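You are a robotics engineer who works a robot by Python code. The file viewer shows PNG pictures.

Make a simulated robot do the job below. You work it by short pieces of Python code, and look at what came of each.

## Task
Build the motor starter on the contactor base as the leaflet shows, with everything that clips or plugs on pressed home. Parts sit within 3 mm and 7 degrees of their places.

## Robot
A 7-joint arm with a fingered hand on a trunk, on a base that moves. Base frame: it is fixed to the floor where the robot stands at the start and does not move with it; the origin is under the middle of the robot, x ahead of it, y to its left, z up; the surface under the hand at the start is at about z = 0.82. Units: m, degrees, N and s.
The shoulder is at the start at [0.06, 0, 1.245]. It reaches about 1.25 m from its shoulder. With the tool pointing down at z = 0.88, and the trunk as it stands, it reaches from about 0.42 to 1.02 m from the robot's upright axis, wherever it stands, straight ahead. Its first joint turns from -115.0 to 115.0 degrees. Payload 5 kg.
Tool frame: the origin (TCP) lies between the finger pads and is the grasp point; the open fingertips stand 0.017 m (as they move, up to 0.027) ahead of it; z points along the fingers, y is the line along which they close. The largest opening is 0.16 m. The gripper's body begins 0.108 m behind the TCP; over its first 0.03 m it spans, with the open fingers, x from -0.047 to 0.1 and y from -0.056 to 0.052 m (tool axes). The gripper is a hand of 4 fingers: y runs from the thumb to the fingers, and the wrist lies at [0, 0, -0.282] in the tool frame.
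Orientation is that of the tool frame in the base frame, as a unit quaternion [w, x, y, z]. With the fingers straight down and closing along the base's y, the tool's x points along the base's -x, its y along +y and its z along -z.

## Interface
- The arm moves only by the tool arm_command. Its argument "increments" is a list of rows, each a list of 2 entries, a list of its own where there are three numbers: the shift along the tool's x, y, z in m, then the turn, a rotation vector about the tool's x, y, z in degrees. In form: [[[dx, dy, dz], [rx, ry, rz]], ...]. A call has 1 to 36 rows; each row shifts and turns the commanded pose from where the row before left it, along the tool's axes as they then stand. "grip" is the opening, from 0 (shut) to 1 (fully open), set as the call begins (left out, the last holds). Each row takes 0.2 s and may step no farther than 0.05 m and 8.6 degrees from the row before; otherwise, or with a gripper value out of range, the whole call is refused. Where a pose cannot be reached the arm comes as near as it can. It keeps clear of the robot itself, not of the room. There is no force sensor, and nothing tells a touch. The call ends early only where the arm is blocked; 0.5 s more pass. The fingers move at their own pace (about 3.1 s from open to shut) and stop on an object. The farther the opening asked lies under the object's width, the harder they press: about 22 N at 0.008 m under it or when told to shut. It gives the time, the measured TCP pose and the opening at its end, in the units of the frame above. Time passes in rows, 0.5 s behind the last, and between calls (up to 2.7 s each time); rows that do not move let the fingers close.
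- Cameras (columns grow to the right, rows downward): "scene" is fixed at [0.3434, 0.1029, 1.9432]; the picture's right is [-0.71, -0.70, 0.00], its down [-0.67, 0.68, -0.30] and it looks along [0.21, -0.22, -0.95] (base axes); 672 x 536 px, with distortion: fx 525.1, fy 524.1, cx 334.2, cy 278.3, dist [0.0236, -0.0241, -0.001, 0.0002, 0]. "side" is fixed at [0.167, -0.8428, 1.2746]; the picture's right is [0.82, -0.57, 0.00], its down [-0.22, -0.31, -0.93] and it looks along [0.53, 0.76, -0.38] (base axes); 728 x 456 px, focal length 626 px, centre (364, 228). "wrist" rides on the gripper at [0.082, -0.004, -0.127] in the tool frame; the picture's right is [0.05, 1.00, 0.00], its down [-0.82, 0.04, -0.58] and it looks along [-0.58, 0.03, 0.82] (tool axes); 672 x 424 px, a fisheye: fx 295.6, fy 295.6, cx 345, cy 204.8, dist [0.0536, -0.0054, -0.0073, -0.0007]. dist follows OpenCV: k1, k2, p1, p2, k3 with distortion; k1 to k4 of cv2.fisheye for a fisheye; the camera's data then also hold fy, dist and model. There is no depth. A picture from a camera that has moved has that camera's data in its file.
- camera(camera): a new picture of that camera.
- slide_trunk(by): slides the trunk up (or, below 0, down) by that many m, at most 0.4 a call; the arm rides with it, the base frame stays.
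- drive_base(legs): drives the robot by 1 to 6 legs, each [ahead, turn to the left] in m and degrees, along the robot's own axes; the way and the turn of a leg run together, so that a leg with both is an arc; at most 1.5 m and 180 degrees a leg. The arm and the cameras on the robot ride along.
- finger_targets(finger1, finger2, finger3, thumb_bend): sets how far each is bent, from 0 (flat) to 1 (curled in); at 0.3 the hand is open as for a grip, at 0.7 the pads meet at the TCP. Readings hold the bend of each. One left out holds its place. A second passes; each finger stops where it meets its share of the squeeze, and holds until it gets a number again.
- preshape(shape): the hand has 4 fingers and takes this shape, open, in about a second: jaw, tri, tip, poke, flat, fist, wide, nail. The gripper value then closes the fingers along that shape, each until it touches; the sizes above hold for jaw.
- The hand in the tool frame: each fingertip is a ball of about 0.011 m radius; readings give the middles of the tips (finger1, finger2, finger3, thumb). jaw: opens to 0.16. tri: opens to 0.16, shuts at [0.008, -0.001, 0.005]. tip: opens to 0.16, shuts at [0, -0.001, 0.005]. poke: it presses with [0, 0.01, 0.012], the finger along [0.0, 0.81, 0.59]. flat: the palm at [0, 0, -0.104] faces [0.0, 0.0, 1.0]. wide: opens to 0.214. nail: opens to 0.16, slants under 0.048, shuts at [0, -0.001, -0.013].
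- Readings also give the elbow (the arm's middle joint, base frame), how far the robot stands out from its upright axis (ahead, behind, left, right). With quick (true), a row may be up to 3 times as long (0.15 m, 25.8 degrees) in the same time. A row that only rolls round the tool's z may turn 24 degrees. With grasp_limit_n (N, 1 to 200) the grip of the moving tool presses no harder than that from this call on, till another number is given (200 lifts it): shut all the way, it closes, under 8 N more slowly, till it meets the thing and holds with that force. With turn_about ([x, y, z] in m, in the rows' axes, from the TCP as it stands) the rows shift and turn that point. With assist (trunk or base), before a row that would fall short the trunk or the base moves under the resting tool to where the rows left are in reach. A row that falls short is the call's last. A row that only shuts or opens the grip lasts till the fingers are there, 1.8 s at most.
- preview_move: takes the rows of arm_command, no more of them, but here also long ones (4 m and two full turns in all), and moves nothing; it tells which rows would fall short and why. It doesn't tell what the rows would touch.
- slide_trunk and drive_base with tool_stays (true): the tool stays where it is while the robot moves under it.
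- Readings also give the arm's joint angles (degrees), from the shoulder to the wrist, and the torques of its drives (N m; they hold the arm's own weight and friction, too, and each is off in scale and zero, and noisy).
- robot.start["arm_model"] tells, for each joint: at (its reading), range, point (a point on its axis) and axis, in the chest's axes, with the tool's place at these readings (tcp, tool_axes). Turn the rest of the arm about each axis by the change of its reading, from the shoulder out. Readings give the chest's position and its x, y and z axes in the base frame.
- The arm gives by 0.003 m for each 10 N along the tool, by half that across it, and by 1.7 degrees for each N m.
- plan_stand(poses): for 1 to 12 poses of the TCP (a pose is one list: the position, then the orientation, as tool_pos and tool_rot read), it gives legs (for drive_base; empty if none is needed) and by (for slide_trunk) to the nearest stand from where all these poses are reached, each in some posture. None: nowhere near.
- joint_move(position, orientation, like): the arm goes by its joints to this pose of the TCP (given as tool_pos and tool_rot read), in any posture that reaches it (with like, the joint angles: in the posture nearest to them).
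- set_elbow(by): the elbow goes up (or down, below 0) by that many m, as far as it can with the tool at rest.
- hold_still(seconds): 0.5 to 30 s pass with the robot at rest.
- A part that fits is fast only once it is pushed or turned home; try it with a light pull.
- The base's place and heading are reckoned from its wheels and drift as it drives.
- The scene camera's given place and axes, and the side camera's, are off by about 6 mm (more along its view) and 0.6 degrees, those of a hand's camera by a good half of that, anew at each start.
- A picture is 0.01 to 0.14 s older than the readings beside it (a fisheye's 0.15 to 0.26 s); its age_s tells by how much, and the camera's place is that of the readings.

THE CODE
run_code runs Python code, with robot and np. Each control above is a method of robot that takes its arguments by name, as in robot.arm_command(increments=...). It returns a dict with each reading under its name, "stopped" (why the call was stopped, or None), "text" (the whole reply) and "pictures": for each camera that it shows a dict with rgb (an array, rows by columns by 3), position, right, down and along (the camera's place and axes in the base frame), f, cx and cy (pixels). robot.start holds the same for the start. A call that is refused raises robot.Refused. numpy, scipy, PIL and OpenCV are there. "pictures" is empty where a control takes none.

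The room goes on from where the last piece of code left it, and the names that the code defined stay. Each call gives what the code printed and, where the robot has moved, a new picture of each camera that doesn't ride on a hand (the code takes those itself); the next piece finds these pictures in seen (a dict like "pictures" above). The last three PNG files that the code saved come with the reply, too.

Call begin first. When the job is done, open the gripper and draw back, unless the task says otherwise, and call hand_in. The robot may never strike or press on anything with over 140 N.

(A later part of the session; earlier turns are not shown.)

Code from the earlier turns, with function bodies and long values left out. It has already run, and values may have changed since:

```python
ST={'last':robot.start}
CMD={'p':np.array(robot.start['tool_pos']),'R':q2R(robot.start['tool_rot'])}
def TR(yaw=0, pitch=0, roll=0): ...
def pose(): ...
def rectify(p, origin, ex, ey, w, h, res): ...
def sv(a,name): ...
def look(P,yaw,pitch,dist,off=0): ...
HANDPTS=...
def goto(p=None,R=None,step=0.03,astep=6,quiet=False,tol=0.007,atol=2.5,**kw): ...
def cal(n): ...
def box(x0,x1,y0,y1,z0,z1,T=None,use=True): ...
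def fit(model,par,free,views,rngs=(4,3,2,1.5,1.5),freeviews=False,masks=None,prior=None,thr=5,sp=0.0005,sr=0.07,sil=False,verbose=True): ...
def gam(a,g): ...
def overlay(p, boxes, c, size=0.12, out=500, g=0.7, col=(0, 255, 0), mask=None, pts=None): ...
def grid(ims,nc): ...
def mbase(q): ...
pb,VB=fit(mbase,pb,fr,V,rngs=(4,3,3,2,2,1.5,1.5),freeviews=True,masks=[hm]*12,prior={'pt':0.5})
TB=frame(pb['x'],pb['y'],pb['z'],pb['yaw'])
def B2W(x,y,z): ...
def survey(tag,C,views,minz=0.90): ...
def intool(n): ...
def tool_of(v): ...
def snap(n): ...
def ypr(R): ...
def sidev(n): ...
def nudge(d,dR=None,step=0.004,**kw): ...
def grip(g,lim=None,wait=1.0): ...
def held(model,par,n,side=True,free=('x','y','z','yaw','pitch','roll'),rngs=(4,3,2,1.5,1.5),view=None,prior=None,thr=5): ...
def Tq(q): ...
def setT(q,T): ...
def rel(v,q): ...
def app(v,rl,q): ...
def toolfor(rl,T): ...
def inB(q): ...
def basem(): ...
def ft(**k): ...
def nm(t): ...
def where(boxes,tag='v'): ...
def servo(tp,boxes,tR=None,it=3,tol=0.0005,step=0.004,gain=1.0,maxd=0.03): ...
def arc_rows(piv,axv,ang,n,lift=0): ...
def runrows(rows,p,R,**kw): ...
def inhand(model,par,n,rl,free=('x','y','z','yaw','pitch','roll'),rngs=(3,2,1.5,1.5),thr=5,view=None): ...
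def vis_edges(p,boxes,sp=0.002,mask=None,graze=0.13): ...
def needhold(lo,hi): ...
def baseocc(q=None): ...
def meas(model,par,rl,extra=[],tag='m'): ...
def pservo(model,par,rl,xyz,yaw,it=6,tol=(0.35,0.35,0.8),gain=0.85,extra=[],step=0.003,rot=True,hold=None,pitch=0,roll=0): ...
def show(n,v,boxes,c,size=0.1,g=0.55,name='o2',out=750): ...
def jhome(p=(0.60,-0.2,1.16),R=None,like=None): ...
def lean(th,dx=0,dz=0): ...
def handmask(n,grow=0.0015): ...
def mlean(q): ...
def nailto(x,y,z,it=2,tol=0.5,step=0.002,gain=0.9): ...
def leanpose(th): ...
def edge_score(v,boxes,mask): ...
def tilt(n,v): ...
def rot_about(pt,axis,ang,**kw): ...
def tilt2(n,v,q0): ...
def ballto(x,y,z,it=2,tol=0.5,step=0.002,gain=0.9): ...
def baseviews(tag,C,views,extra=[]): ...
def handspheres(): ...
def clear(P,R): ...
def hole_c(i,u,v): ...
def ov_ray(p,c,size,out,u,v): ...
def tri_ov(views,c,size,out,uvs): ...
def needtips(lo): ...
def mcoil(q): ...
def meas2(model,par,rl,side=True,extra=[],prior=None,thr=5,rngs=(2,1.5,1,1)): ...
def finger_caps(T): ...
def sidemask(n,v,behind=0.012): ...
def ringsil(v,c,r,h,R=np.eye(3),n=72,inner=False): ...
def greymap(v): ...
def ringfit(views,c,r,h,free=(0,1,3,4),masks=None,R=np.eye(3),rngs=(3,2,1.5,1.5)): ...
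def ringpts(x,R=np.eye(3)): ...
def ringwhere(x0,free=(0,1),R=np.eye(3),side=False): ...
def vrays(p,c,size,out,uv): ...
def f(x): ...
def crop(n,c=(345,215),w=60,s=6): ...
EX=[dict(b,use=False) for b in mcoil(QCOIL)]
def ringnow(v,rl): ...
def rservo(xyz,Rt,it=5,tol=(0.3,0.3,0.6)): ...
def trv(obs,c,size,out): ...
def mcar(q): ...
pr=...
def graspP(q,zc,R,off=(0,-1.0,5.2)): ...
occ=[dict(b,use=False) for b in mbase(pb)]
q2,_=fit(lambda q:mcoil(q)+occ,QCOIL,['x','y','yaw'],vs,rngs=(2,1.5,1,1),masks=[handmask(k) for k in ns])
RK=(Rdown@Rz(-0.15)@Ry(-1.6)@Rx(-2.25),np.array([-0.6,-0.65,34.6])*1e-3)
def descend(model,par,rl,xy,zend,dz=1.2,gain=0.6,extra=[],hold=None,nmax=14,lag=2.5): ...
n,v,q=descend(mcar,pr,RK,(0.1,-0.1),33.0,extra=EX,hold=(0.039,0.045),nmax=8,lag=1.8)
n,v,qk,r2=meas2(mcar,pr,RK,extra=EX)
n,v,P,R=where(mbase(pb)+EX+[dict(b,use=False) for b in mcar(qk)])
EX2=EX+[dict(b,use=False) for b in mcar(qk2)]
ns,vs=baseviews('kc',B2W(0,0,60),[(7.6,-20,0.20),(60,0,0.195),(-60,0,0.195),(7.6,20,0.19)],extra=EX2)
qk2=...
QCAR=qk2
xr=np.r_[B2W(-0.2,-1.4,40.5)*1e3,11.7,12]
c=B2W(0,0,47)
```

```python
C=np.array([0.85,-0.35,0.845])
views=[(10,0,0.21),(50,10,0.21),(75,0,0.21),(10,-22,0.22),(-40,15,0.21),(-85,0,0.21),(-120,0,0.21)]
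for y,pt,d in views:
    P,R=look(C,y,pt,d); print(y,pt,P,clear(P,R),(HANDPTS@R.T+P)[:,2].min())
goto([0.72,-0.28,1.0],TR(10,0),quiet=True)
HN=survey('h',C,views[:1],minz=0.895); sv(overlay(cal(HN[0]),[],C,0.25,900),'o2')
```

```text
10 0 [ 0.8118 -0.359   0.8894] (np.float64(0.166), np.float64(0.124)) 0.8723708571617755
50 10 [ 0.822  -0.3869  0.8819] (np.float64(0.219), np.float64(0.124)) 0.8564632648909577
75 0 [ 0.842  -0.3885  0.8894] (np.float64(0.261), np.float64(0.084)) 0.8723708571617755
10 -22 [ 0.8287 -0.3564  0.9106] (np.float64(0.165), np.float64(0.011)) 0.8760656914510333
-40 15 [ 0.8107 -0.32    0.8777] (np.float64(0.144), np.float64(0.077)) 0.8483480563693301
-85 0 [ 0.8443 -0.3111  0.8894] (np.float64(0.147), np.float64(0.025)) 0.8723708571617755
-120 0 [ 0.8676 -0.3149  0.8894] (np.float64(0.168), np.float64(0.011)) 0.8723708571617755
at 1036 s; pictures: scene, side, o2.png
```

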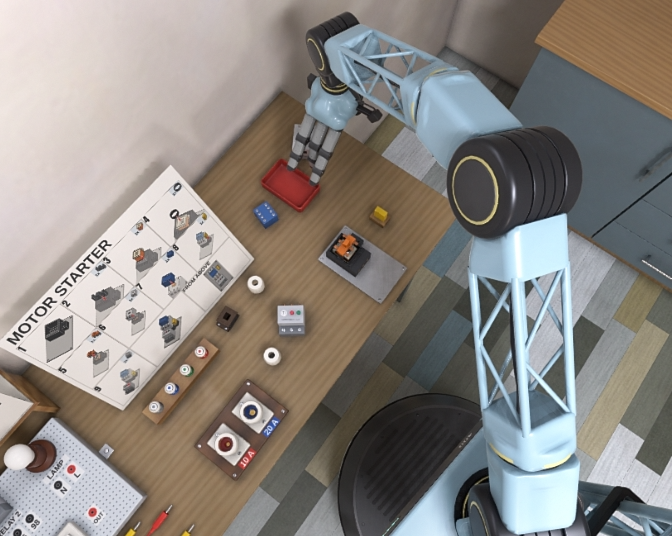

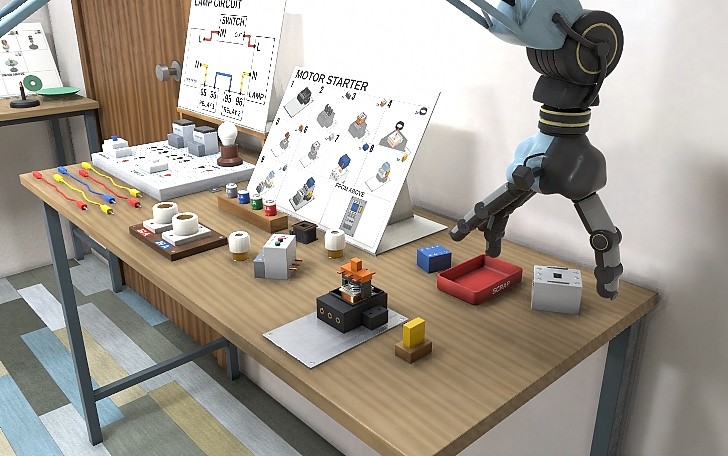

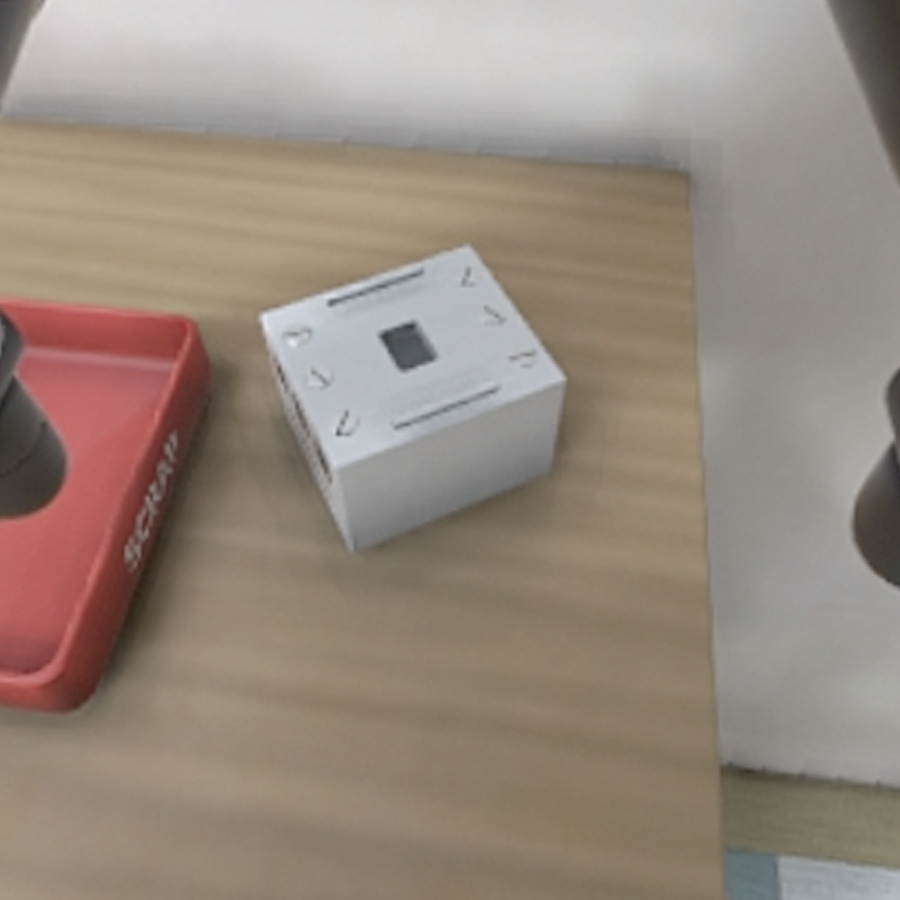

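```python
HN+=survey('hb',C,[(50,10,0.21),(78,10,0.21),(20,-10,0.22),(-20,10,0.21),(-50,15,0.21)],minz=0.895)
HV=[cal(k) for k in HN]
sv(grid([overlay(v,[],C,0.12,500) for v in HV],3),'o2'); print(ST['last']['joint angles'])
```

```text
[63.7, 75.7, 85.6, 95.7, -91.1, 82.1, -7.6]
at 1050 s; pictures: scene, side, o2.png
```

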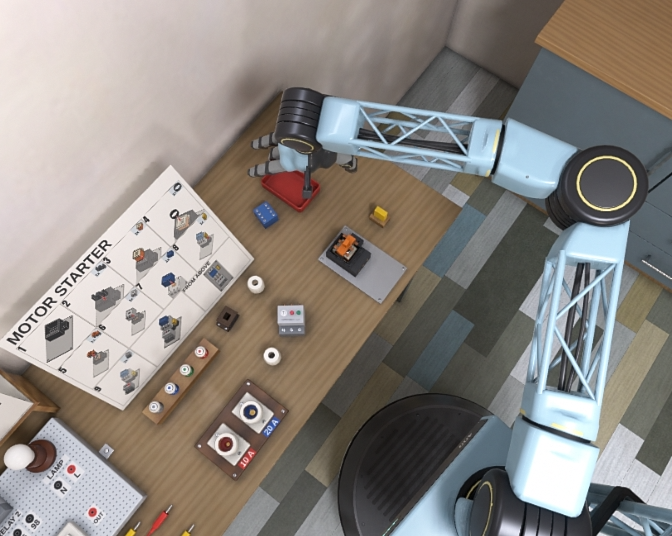

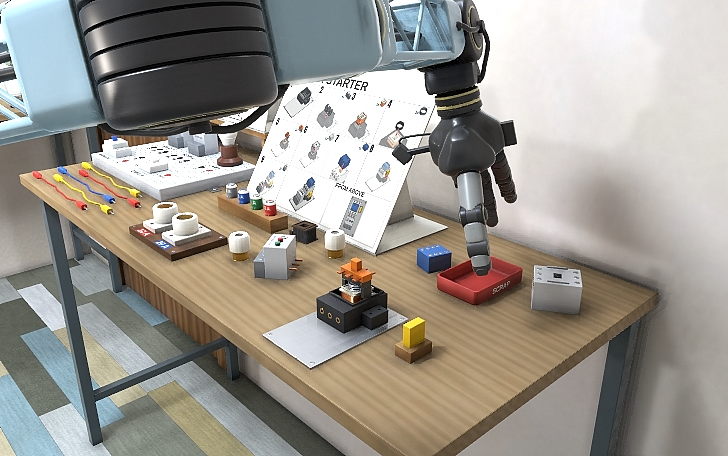

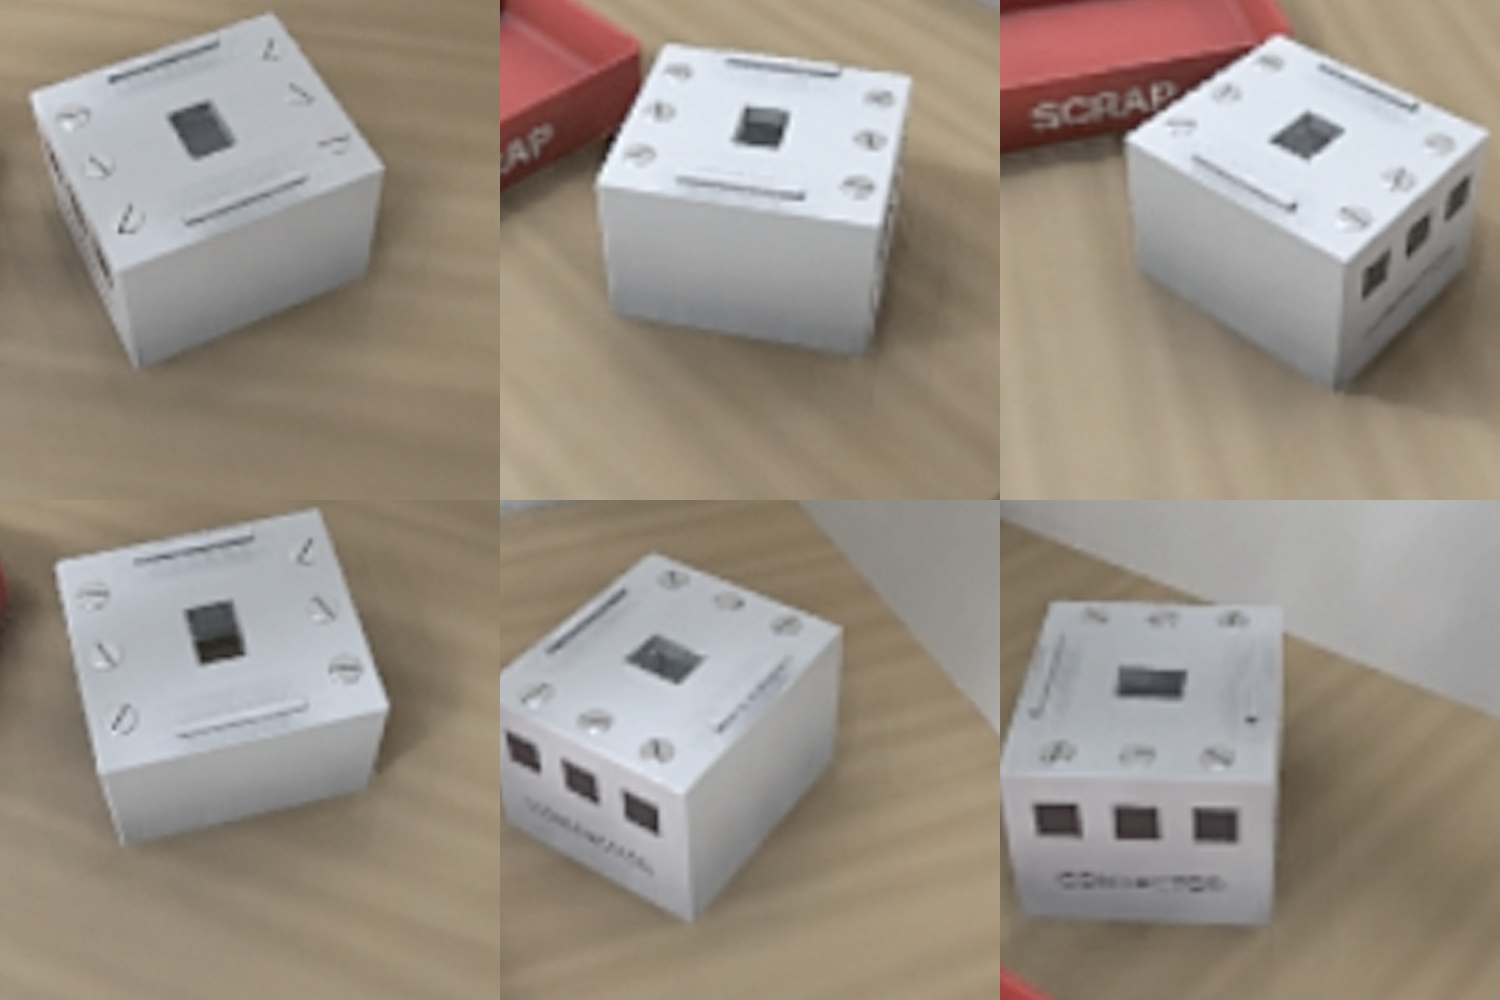

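```python
print(ST['last']['elbow'])
for nme,o in dict(a=[(0,(32,95)),(1,(165,45)),(3,(57,62))],b=[(0,(272,12)),(1,(411,76)),(3,(317,9))],c=[(0,(384,170)),(1,(377,226)),(3,(389,208))],d=[(0,(119,271)),(1,(97,184)),(3,(101,272))],bot=[(0,(139,368)),(1,(115,316)),(4,(193,421))],rib=[(0,(186,218)),(1,(178,176)),(3,(180,232))],rib2=[(0,(306,175)),(1,(305,191)),(3,(308,202))]).items():
    print(nme,(trv([(HV[i],uv) for i,uv in o],C,0.12,500)*1e3).round(1))
goto(CMD['p']+[0,0,0.04],TR(-50,0),quiet=True)
r=robot.set_elbow(by=0.3); ST['last']=r; print(r['joint angles'],r['elbow'],r['tool_pos'])
```

```text
[0.3131, -0.414, 1.2326]
a [ 865.8 -291.5  865.8]
b [ 908.2 -340.4  865.8]
c [ 864.  -377.6  866.2]
d [ 822.8 -328.3  865.7]
bot [ 823.7 -328.1  820.1]
rib [ 838.  -339.1  867.8]
rib2 [ 856.6 -361.2  868.4]
[28.5, 41.1, 11.8, 82.4, -9.0, 57.4, -54.8] [0.38, -0.1627, 1.4602] [0.7781, -0.273, 0.9668]
at 1055 s; pictures: scene, side
```

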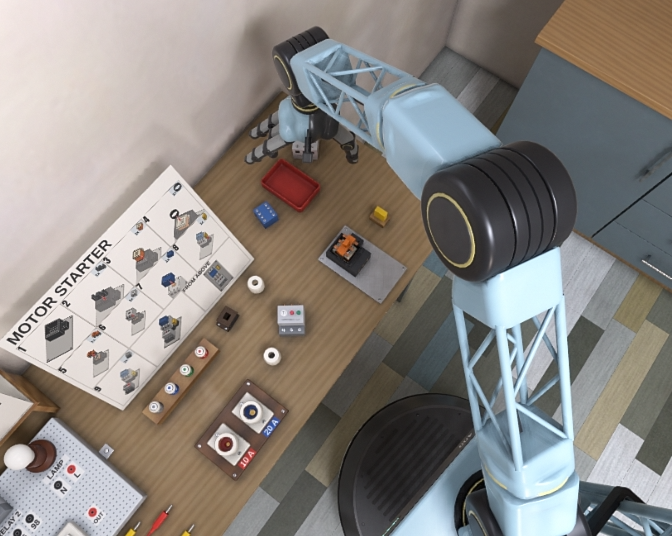

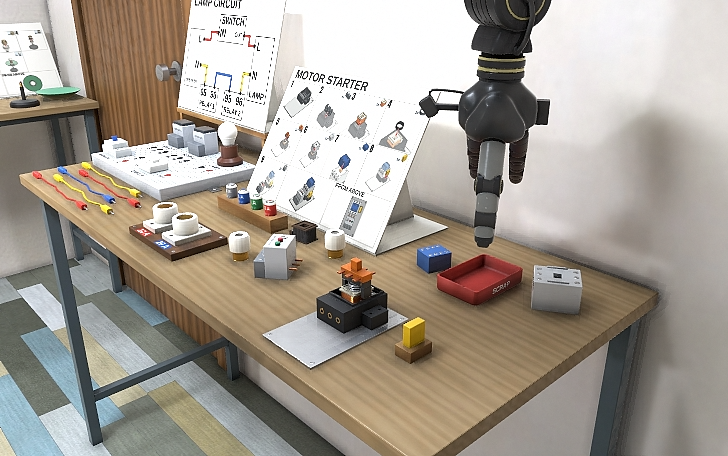

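```python
def mhou(q):
    T=q.get('T') or Tq(q); h=q['h']
    return [box(-q['a'],q['a'],-q['b'],q['b'],0,h,T),box(-q['hx'],q['hx'],-q['hy'],q['hy'],h,h+0.01,T,lambda e:(e[0]!=2 and e[2]==1)),
      box(-q['rl'],q['rl'],q['r0'],q['r1'],h,h+q['rz'],T,q.get('ribs',True)),box(-q['rl'],q['rl'],-q['r1'],-q['r0'],h,h+q['rz'],T,q.get('ribs',True))]
ph=dict(x=865.2,y=-334.5,z=820.7,yaw=-49.5,pitch=0,roll=0,a=32.4,b=28.6,h=45,hx=5.5,hy=7.3,rl=14.5,r0=22.3,r1=24,rz=2.2,ribs=False)
HM=[handmask(k) for k in HN]
ph,HV2=fit(mhou,ph,['x','y','yaw','a','b','h','hx','hy'],HV,freeviews=True,masks=HM,sp=0.001,sr=0.1)
ph['ribs']=True
ph,_=fit(mhou,ph,['rl','r0','r1','rz'],HV2,rngs=(1.5,1,1),masks=HM,prior=dict(r0=1,r1=1,rz=1))
HC=np.array([ph['x'],ph['y'],845])*1e-3
sv(grid([overlay(v,mhou(ph),HC,0.1,500,g=1) for v in HV2],3),'o2')
T=Tq(ph); sv(grid([gam(rectify(v,T[1]+[0,0,ph['h']*1e-3],-T[0][:,1],-T[0][:,0],0.07501,0.07501,0.00015),1.5) for v in HV2],3),'o3')
```

```text
n 1259 med|r| 0.14 x=866.13(0.47) y=-333.75(0.43) yaw=-49.71(0.08) a=32.93(0.07) b=28.93(0.06) h=43.89(0.12) hx=5.78(0.08) hy=7.82(0.11)
n 1606 med|r| 0.16 rl=14.48(5.00) r0=23.58(0.09) r1=24.02(0.06) rz=1.74(0.06)
at 1055 s; pictures: o2.png, o3.png
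```

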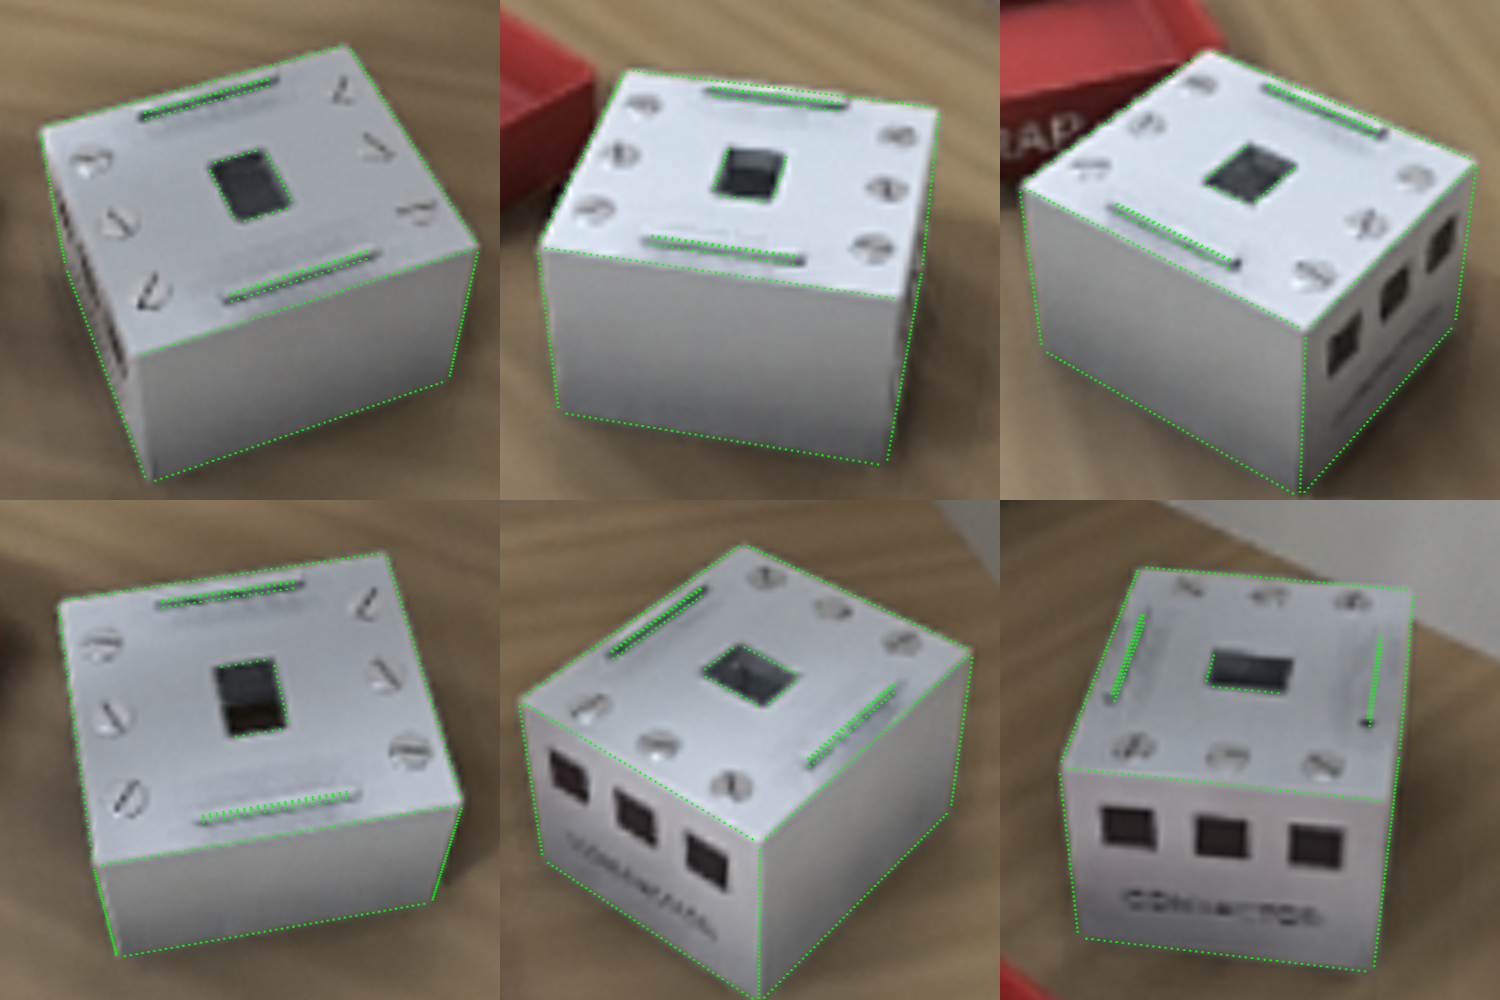

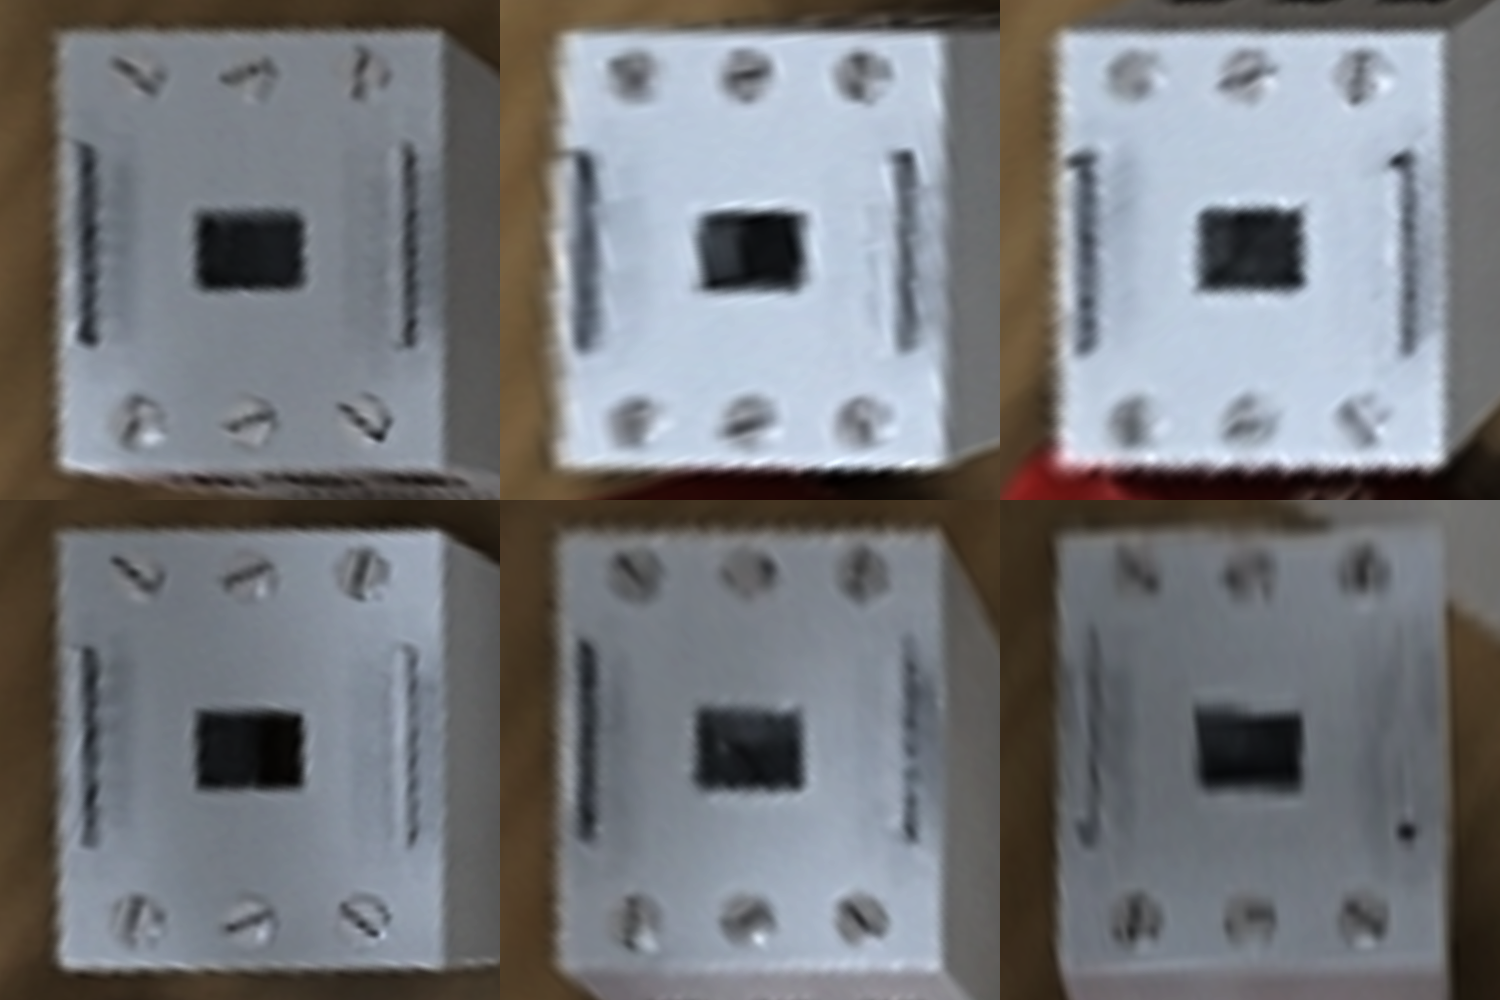

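```python
ph.update(r0=23.3,r1=25.0,rz=2.2,rl=15,ribs=False)
r=robot.preshape(shape='jaw'); ST['last']=r
grip(0.48,wait=0.5)
Rh=TR(ph['yaw'],0,1.0); tp=graspP(ph,29,Rh); print(tp,clear(tp,Rh))
goto(tp+[0,0,0.09],Rh,quiet=True); goto(tp+[0,0,0.05],Rh)
n,v,P,R=servo(tp+[0,0,0.04],mhou(ph),Rh,it=2,tol=0.0007)
tips=np.array(ST['last']['fingertips']); T=Tq(ph); print(((tips@R.T+P-T[1])@T[0]*1000).round(1),ST['last']['joint angles'])
show(n,v,mhou(ph),HC,0.16,g=0.8)
```

```text
grip 0.48 w 0.0773 tips [[0.0003, 0.0477, 0.0073], [-0.0009, -0.0523, 0.0032]]
[ 0.8668 -0.3332  0.8549] (np.float64(0.189), np.float64(0.057))
 t 1060.9 pos [ 0.8682 -0.3348  0.9051] err mm [ 1.4 -1.6  0.2] rot err [ 0.3   0.07 -0.09] w 0.0773 stop None
 at [ 0.867  -0.3341  0.9047] ypr [-49.72  -0.22   1.17] d [-0.14  0.96 -9.76] vs reading [-0.1  0.4 -0.7]
 at [ 0.8656 -0.3326  0.8951] ypr [-49.8   -0.25   1.19] d [ 1.18 -0.53 -0.2 ] vs reading [ 0.1  0.6 -0.3]
 at [ 0.8665 -0.3335  0.8947] ypr [-49.76  -0.21   1.19] d [0.31 0.31 0.26] vs reading [-1.   1.1  0. ]
[[-29.3  48.4  69.5]
 [ -0.2  48.3  67.7]
 [ 30.3  48.2  68.5]
 [  0.9 -51.7  69.7]] [28.3, 57.4, 11.2, 60.3, -9.3, 62.8, -58.2]
at 1064 s; pictures: scene, side, o2.png
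```

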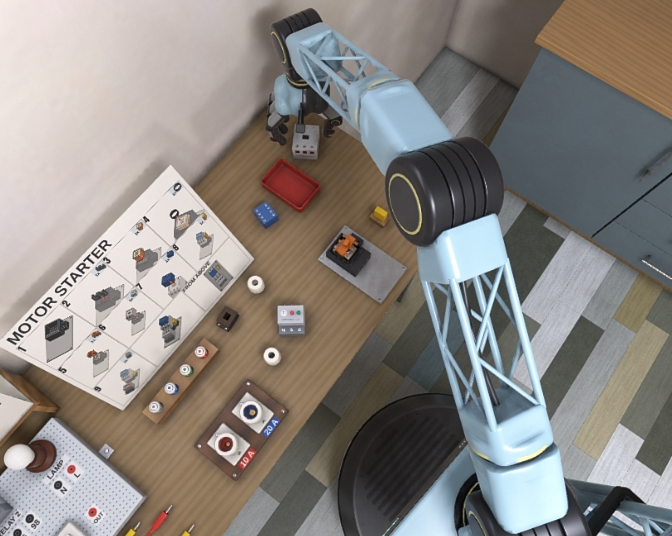

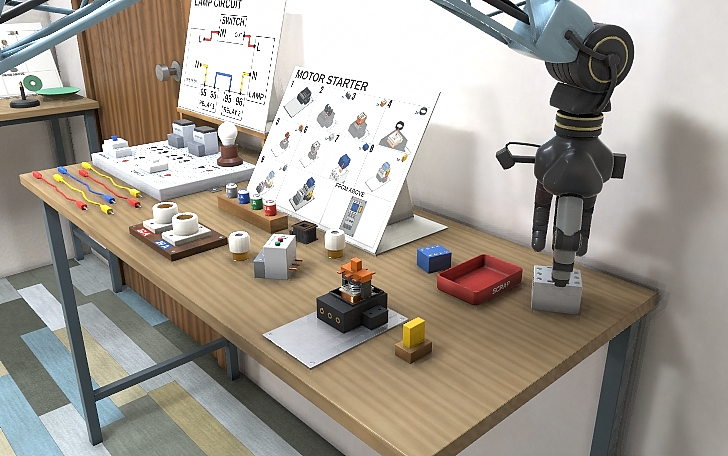

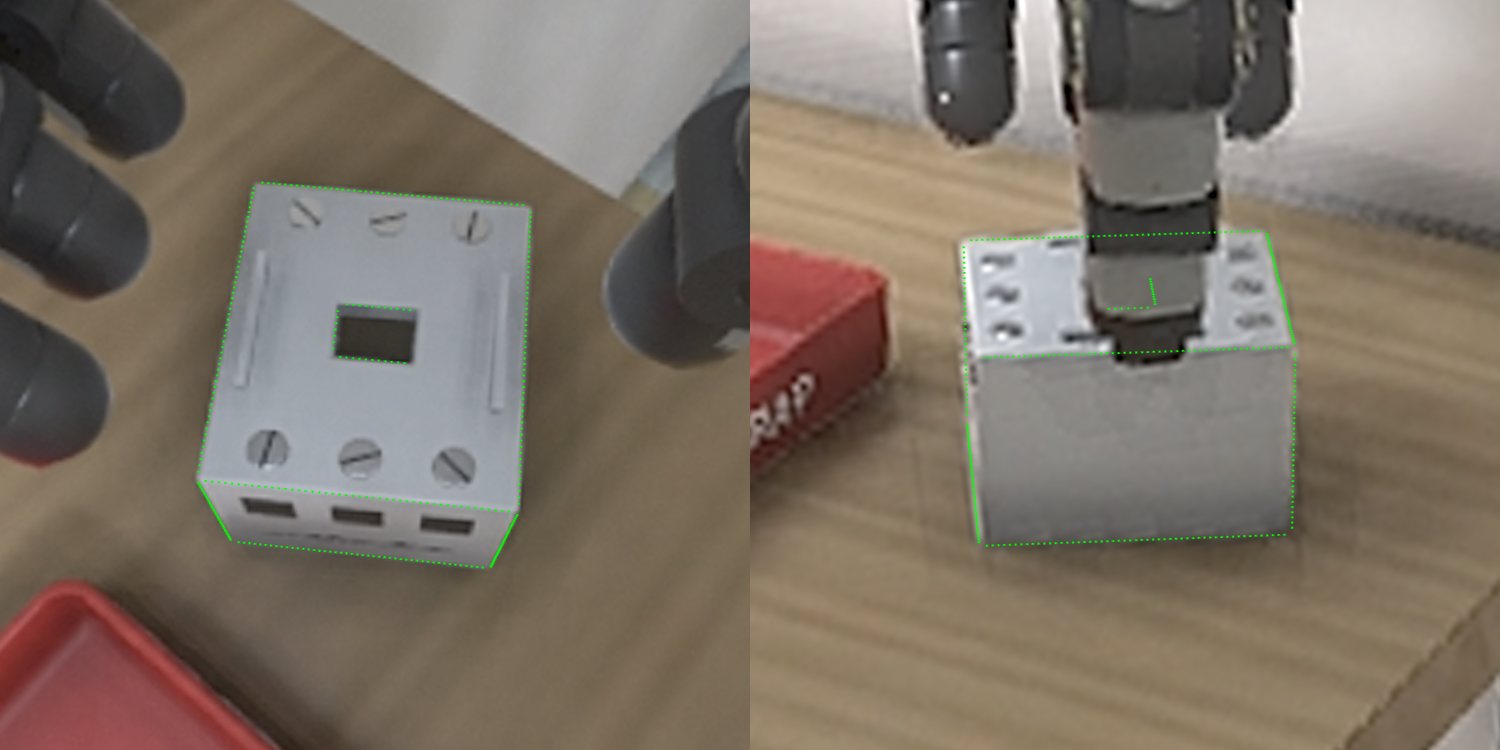

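```python
nudge([0,0,-0.033],step=0.005,quiet=True)
n,v,P,R=servo(tp,mhou(ph),None,it=4,tol=0.0007)
tips=np.array(ST['last']['fingertips']); print(((tips@R.T+P-T[1])@T[0]*1000).round(1))
assert abs(P-tp).max()<0.002
r=grip(0.315,wait=2.5); print(r['fingertips'])
nudge([0,0,0.004],step=0.002,quiet=True)
ST['last']=robot.hold_still(seconds=3)
n=nm('h'); v=snap(n); print(ST['last']['fingertips'])
RH=rel(v,dict(ph,z=ph['z']+4)); qh,RH=inhand(mhou,ph,n,RH)
show(n,v,mhou(qh),HC,0.14,g=0.8)
```

```text
at [ 0.8668 -0.3332  0.8606] ypr [-49.8   -0.25   1.18] d [ 0.02  0.03 -5.7 ] vs reading [-0.4  1.1 -0.7]
 at [ 0.8677 -0.334   0.8556] ypr [-49.77  -0.19   1.18] d [-0.9   0.88 -0.65] vs reading [-0.5  1.1 -0.8]
 at [ 0.8667 -0.3316  0.8551] ypr [-49.79  -0.23   1.19] d [ 0.09 -1.58 -0.19] vs reading [-0.4  1.1  0.1]
 at [ 0.8661 -0.3323  0.855 ] ypr [-49.75  -0.24   1.17] d [ 0.73 -0.84 -0.1 ] vs reading [-0.5 -0.2 -1.2]
 at [ 0.8667 -0.3343  0.8546] ypr [-49.78  -0.26   1.2 ] d [0.15 1.09 0.36] vs reading [ 0.5  0.2 -0.2]
[[-28.6  48.   29.4]
 [  0.5  47.9  27.6]
 [ 31.   47.8  28.4]
 [  1.5 -52.1  29.6]]
grip 0.315 w 0.054 tips [[-0.0001, 0.0371, 0.0058], [0.0002, -0.0401, 0.004]]
[[0.0299, 0.0375, 0.0062], [-0.0001, 0.0371, 0.0058], [-0.0297, 0.0374, 0.0063], [0.0002, -0.0401, 0.004]]
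[[0.0299, 0.0375, 0.0062], [-0.0001, 0.0371, 0.0058], [-0.0297, 0.0374, 0.0063], [0.0002, -0.0401, 0.004]]
 t 1078.6 w 0.054 in tool [ 0.65 -1.21 33.02] [-0.27 -0.34 -1.82] px [344.35 160.32] world z 825.8 tilt -0.13 -0.62
at 1079 s; pictures: scene, side, o2.png
```

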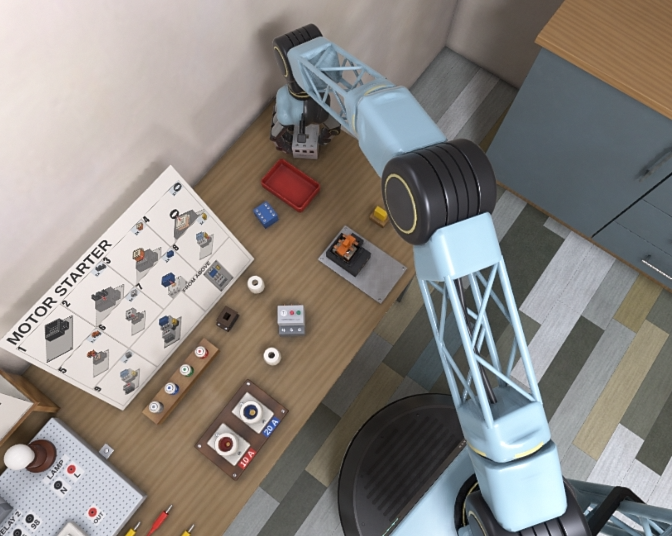

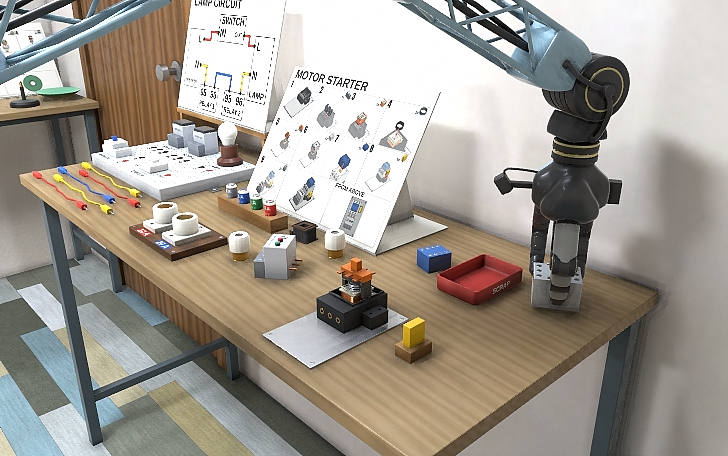

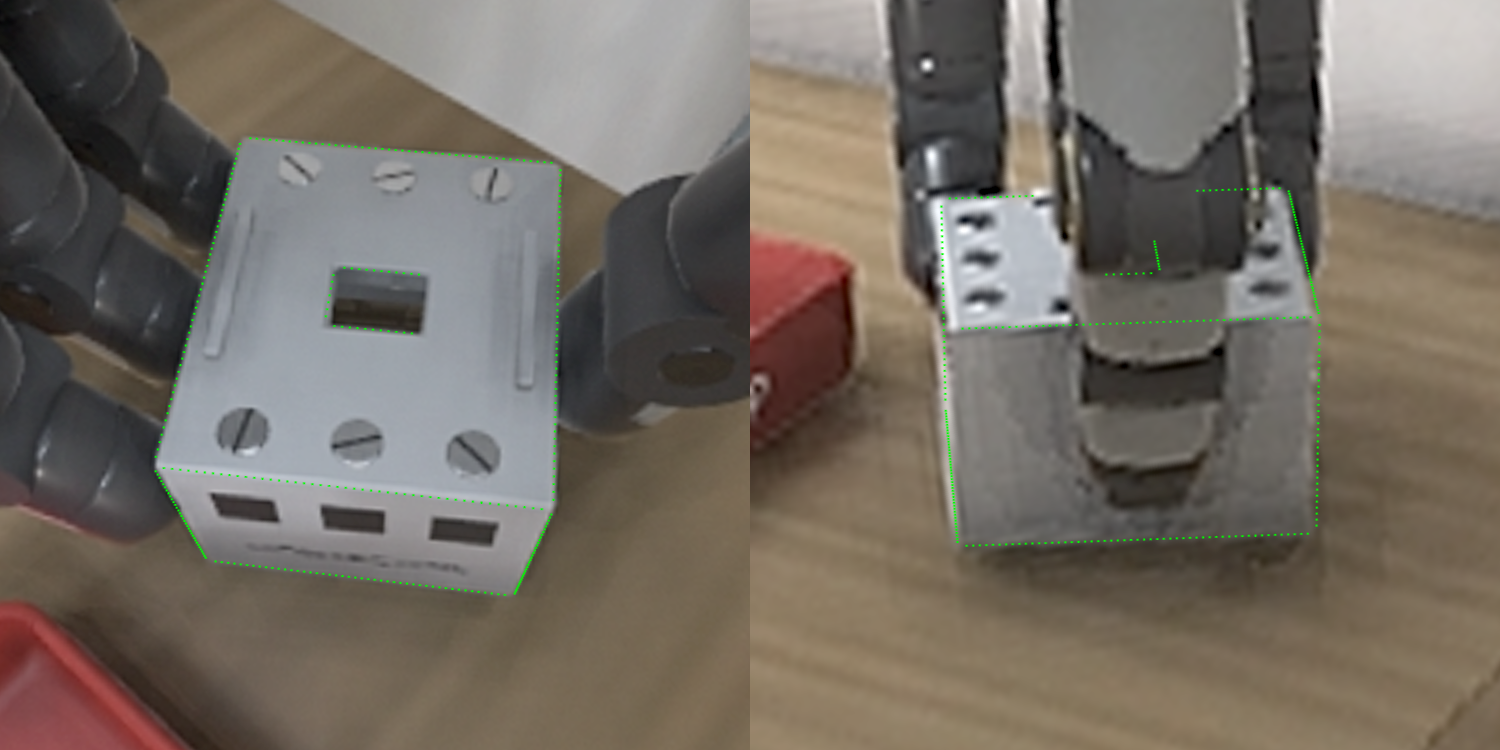

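```python
goto([CMD['p'][0],CMD['p'][1],0.89],step=0.008,quiet=True); needhold(0.052,0.058)
n=nm('h'); v=snap(n); qh,RH=inhand(mhou,ph,n,RH); assert RH[1][2]<0.035
goto([0.75,-0.31,0.93],TR(-20,0,1.5),step=0.012,astep=3,quiet=True); needhold(0.052,0.058)
goto([0.70,-0.27,0.965],TR(7.57,0,1.8),step=0.012,astep=3,quiet=True); needhold(0.052,0.058)
n=nm('h'); v=snap(n); qh,RH=inhand(mhou,ph,n,RH); assert RH[1][2]<0.035
tp,Rt=toolfor(RH,(TB[0],B2W(0,0,105))); goto(tp,Rt,step=0.012)
EX2=EX+[dict(b,use=False) for b in mcar(QCAR)]
n,v,qh,RH2=meas2(mhou,ph,RH,extra=EX2)
show(n,v,mhou(qh)+mbase(pb)+mcar(QCAR),B2W(0,0,85),0.18,g=0.7)
```

```text
t 1080.2 w 0.054 in tool [ 0.71 -1.06 33.21] [-0.17 -0.14 -1.59] px [344.6  160.09] world z 856.77 tilt 0.08 -0.41
 t 1086.0 w 0.0536 in tool [ 0.76 -0.95 33.15] [-0.14 -0.3  -0.92] px [344.79 160.09] world z 932.25 tilt -0.19 1.1
 t 1088.5 pos [ 0.6046 -0.2013  0.9639] err mm [-0.5 -3.9  1.3] rot err [0.12 0.11 0.2 ] w 0.054 stop None
 part in base frame [ -0.99  -3.28 106.23] [0.22 0.24 0.28] w 0.054
   fit [ -0.67  -3.47 105.84] [0.32 0.12 0.08] in tool [ 0.43 -1.15 33.52] [-0.04 -0.41 -1.13]
at 1089 s; pictures: scene, side, o2.png
```

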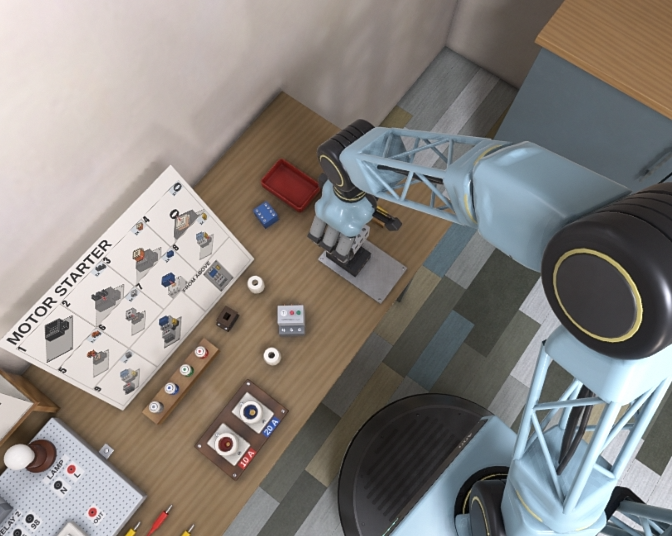

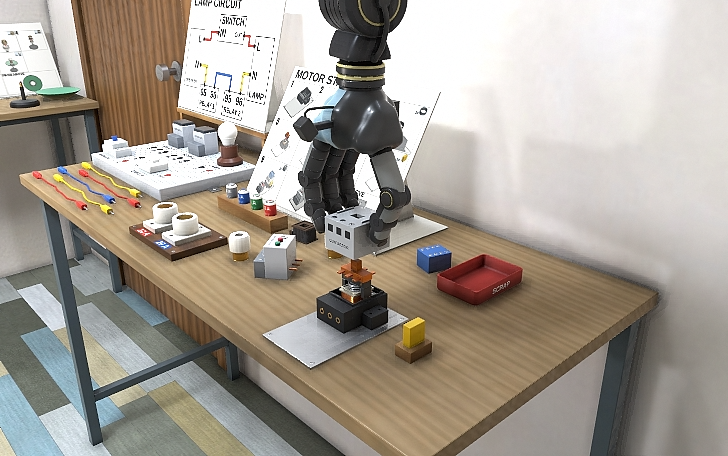

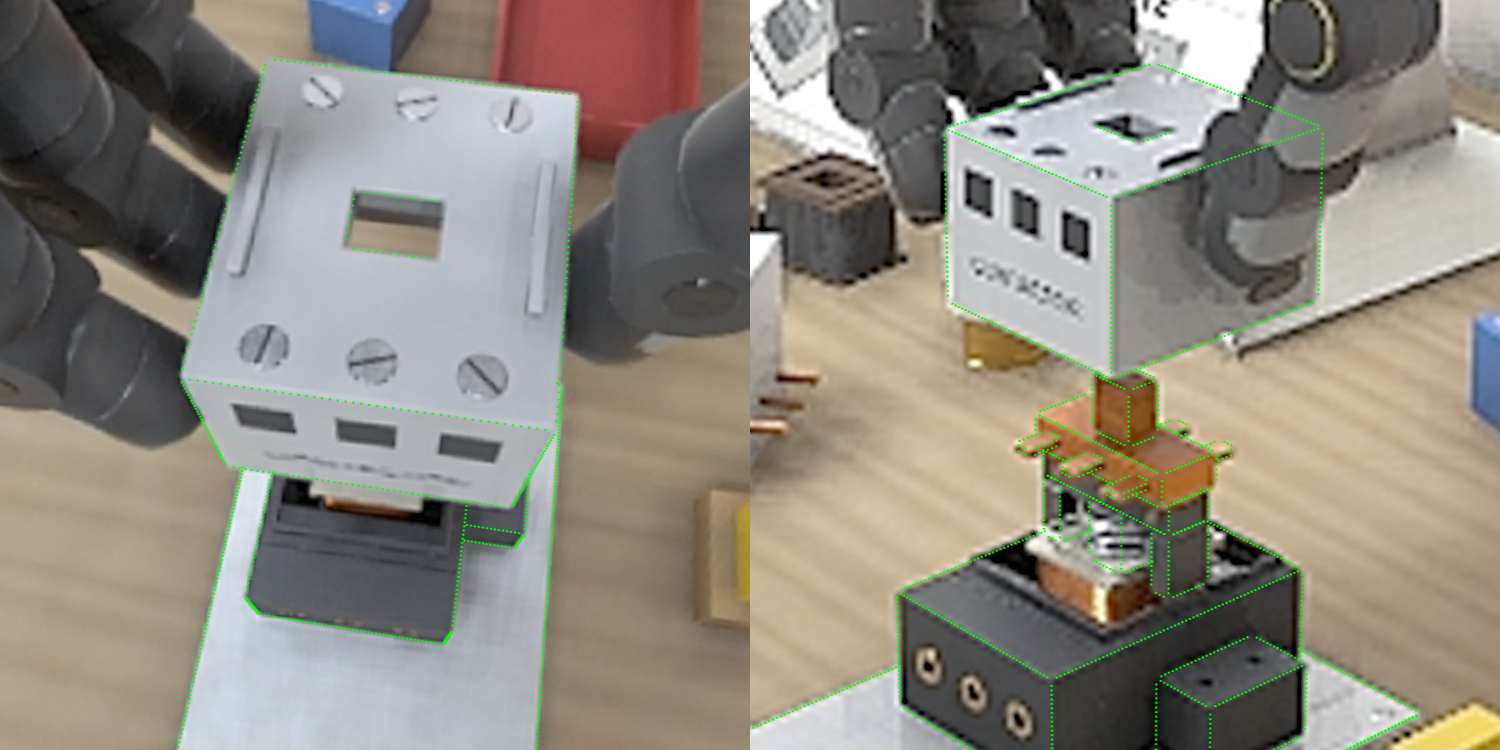

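```python
RH=RH2
n,v,q=pservo(mhou,ph,RH,(0,0,88),0,it=3,tol=(0.8,0.8,2),extra=EX2,hold=(0.052,0.058),rot=False)
n,v,q=descend(mhou,ph,RH,(0,0),51,dz=6,gain=0.7,extra=EX2,hold=(0.052,0.058),lag=3.5)
n,v,qh,RH2=meas2(mhou,ph,RH,extra=EX2)
show(n,v,mhou(qh)+mbase(pb)+mcar(QCAR),B2W(0,0,60),0.13,g=0.7)
```

```text
part in base frame [ -0.62  -3.49 105.79] [0.31 0.13 0.08] w 0.054
 part in base frame [-0.05  1.68 88.36] [0.38 0.18 0.17] w 0.054
 part in base frame [-0.46  0.72 87.42] [0.28 0.12 0.06] w 0.054
 part in base frame [-0.46  0.69 87.4 ] [0.28 0.12 0.06] w 0.054
 part in base frame [ 0.58 -0.69 80.31] [0.31 0.15 0.09] w 0.054
 part in base frame [-0.25  1.07 75.16] [0.33 0.1  0.13] w 0.054
 part in base frame [ 0.81 -0.26 68.09] [0.32 0.13 0.07] w 0.0536
 part in base frame [-1.59 -0.43 63.36] [0.36 0.09 0.08] w 0.0536
 part in base frame [ 0.3   0.44 56.75] [0.33 0.15 0.13] w 0.0536
 part in base frame [-0.93  0.18 51.32] [0.31 0.09 0.1 ] w 0.0536
 part in base frame [-0.92  0.2  51.31] [0.31 0.09 0.09] w 0.0536
   fit [-1.1   0.24 51.14] [ 0.22  0.37 -0.05] in tool [ 0.61 -1.11 33.69] [-0.14 -0.14 -1.27]
at 1107 s; pictures: scene, side, o2.png
```

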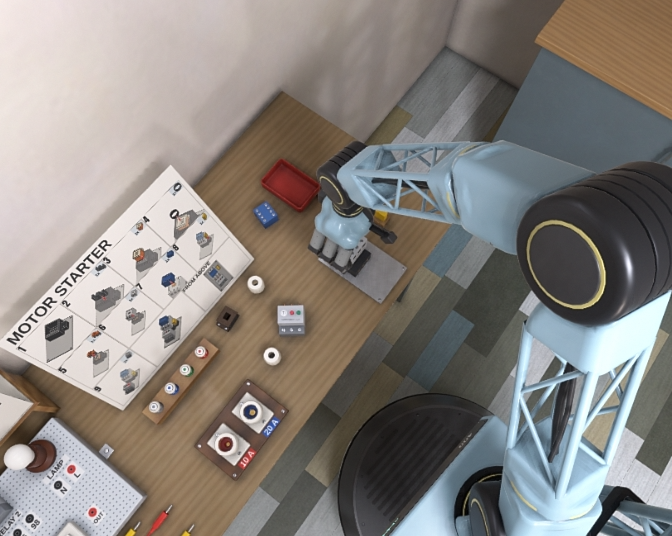

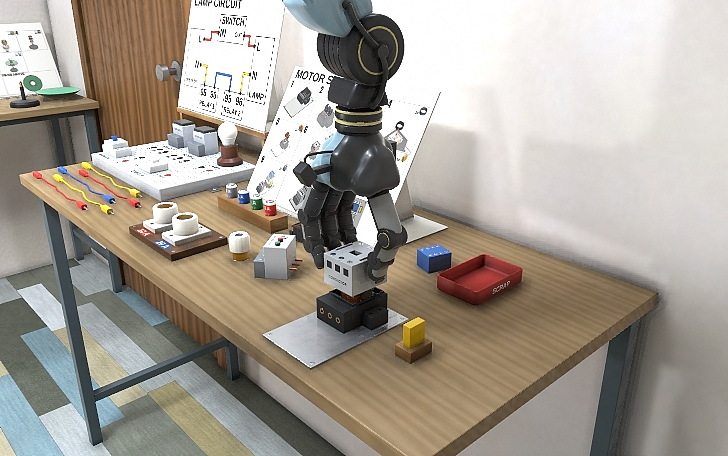

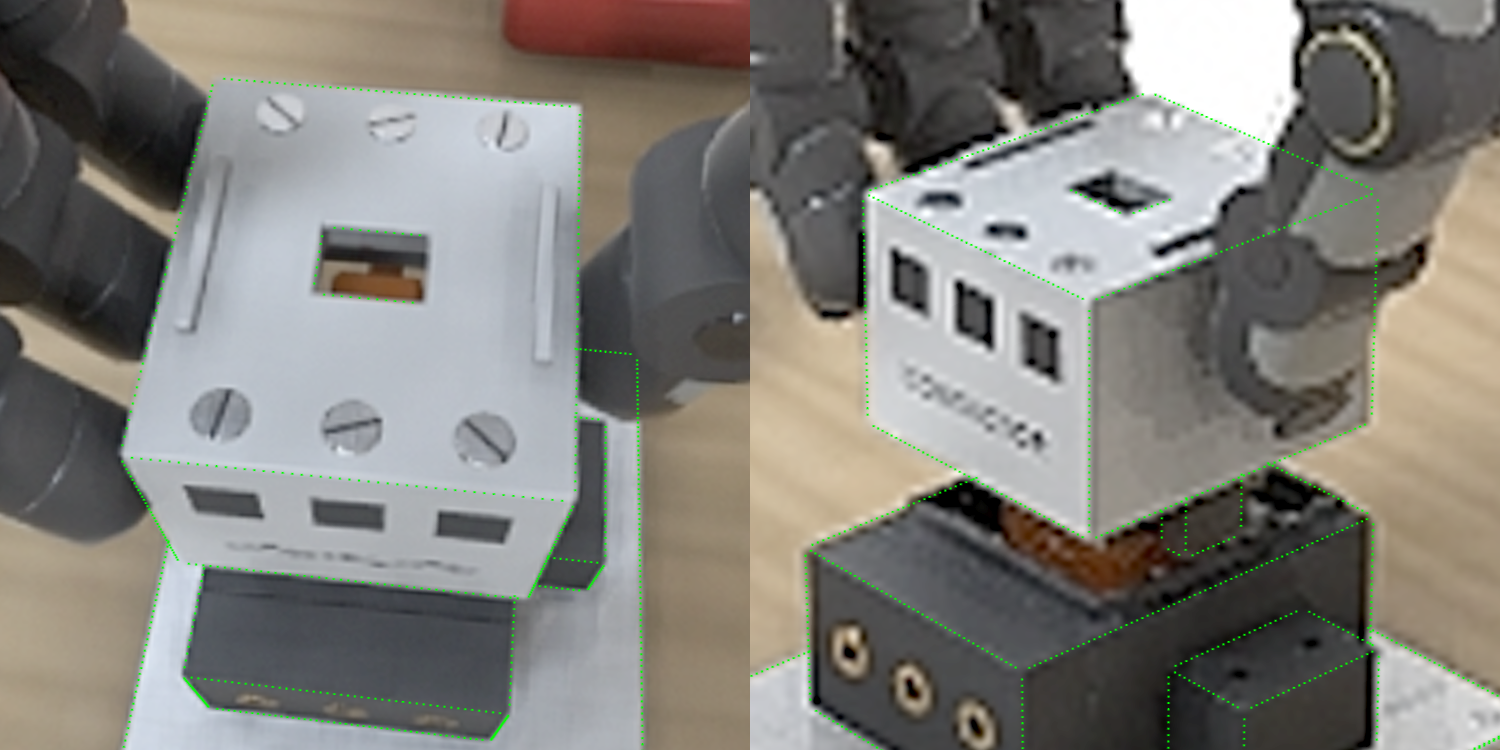

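```python
RH=(RH2[0],(RH[1]+RH2[1])/2)
n,v,q=descend(mhou,ph,RH,(0,0),38.3,dz=1.5,gain=0.5,extra=EX2,hold=(0.052,0.058),lag=2.5)
n,v,qh,RH2=meas2(mhou,ph,RH,extra=EX2)
show(n,v,mhou(qh)+mbase(pb)+mcar(QCAR),B2W(0,0,55),0.12,g=0.7)
```

```text
part in base frame [-1.01  0.22 51.21] [ 0.22  0.37 -0.05] w 0.0536
 part in base frame [-0.47 -0.27 50.1 ] [ 0.21  0.43 -0.05] w 0.0536
 part in base frame [-0.05 -0.53 47.23] [ 0.25  0.41 -0.01] w 0.0536
 part in base frame [-0.56  0.34 45.84] [ 0.24  0.41 -0.09] w 0.0536
 part in base frame [ 0.23 -0.67 44.9 ] [ 0.26  0.42 -0.01] w 0.0536
 part in base frame [-0.91 -0.56 43.01] [ 0.24  0.39 -0.02] w 0.0528
 part in base frame [ 0.5   0.27 40.92] [ 0.19  0.42 -0.04] w 0.0541
 part in base frame [ 0.62  0.22 40.6 ] [ 0.2   0.43 -0.05] w 0.0541
 part in base frame [ 0.05 -0.49 38.58] [ 0.27  0.45 -0.07] w 0.0541
 part in base frame [ 0.04 -0.52 38.6 ] [ 0.27  0.46 -0.07] w 0.0541
   fit [ 0.05 -0.55 38.62] [0.26 0.19 0.17] in tool [ 0.52 -1.16 33.58] [-0.14 -0.4  -1.03]
at 1118 s; pictures: scene, side, o2.png
```

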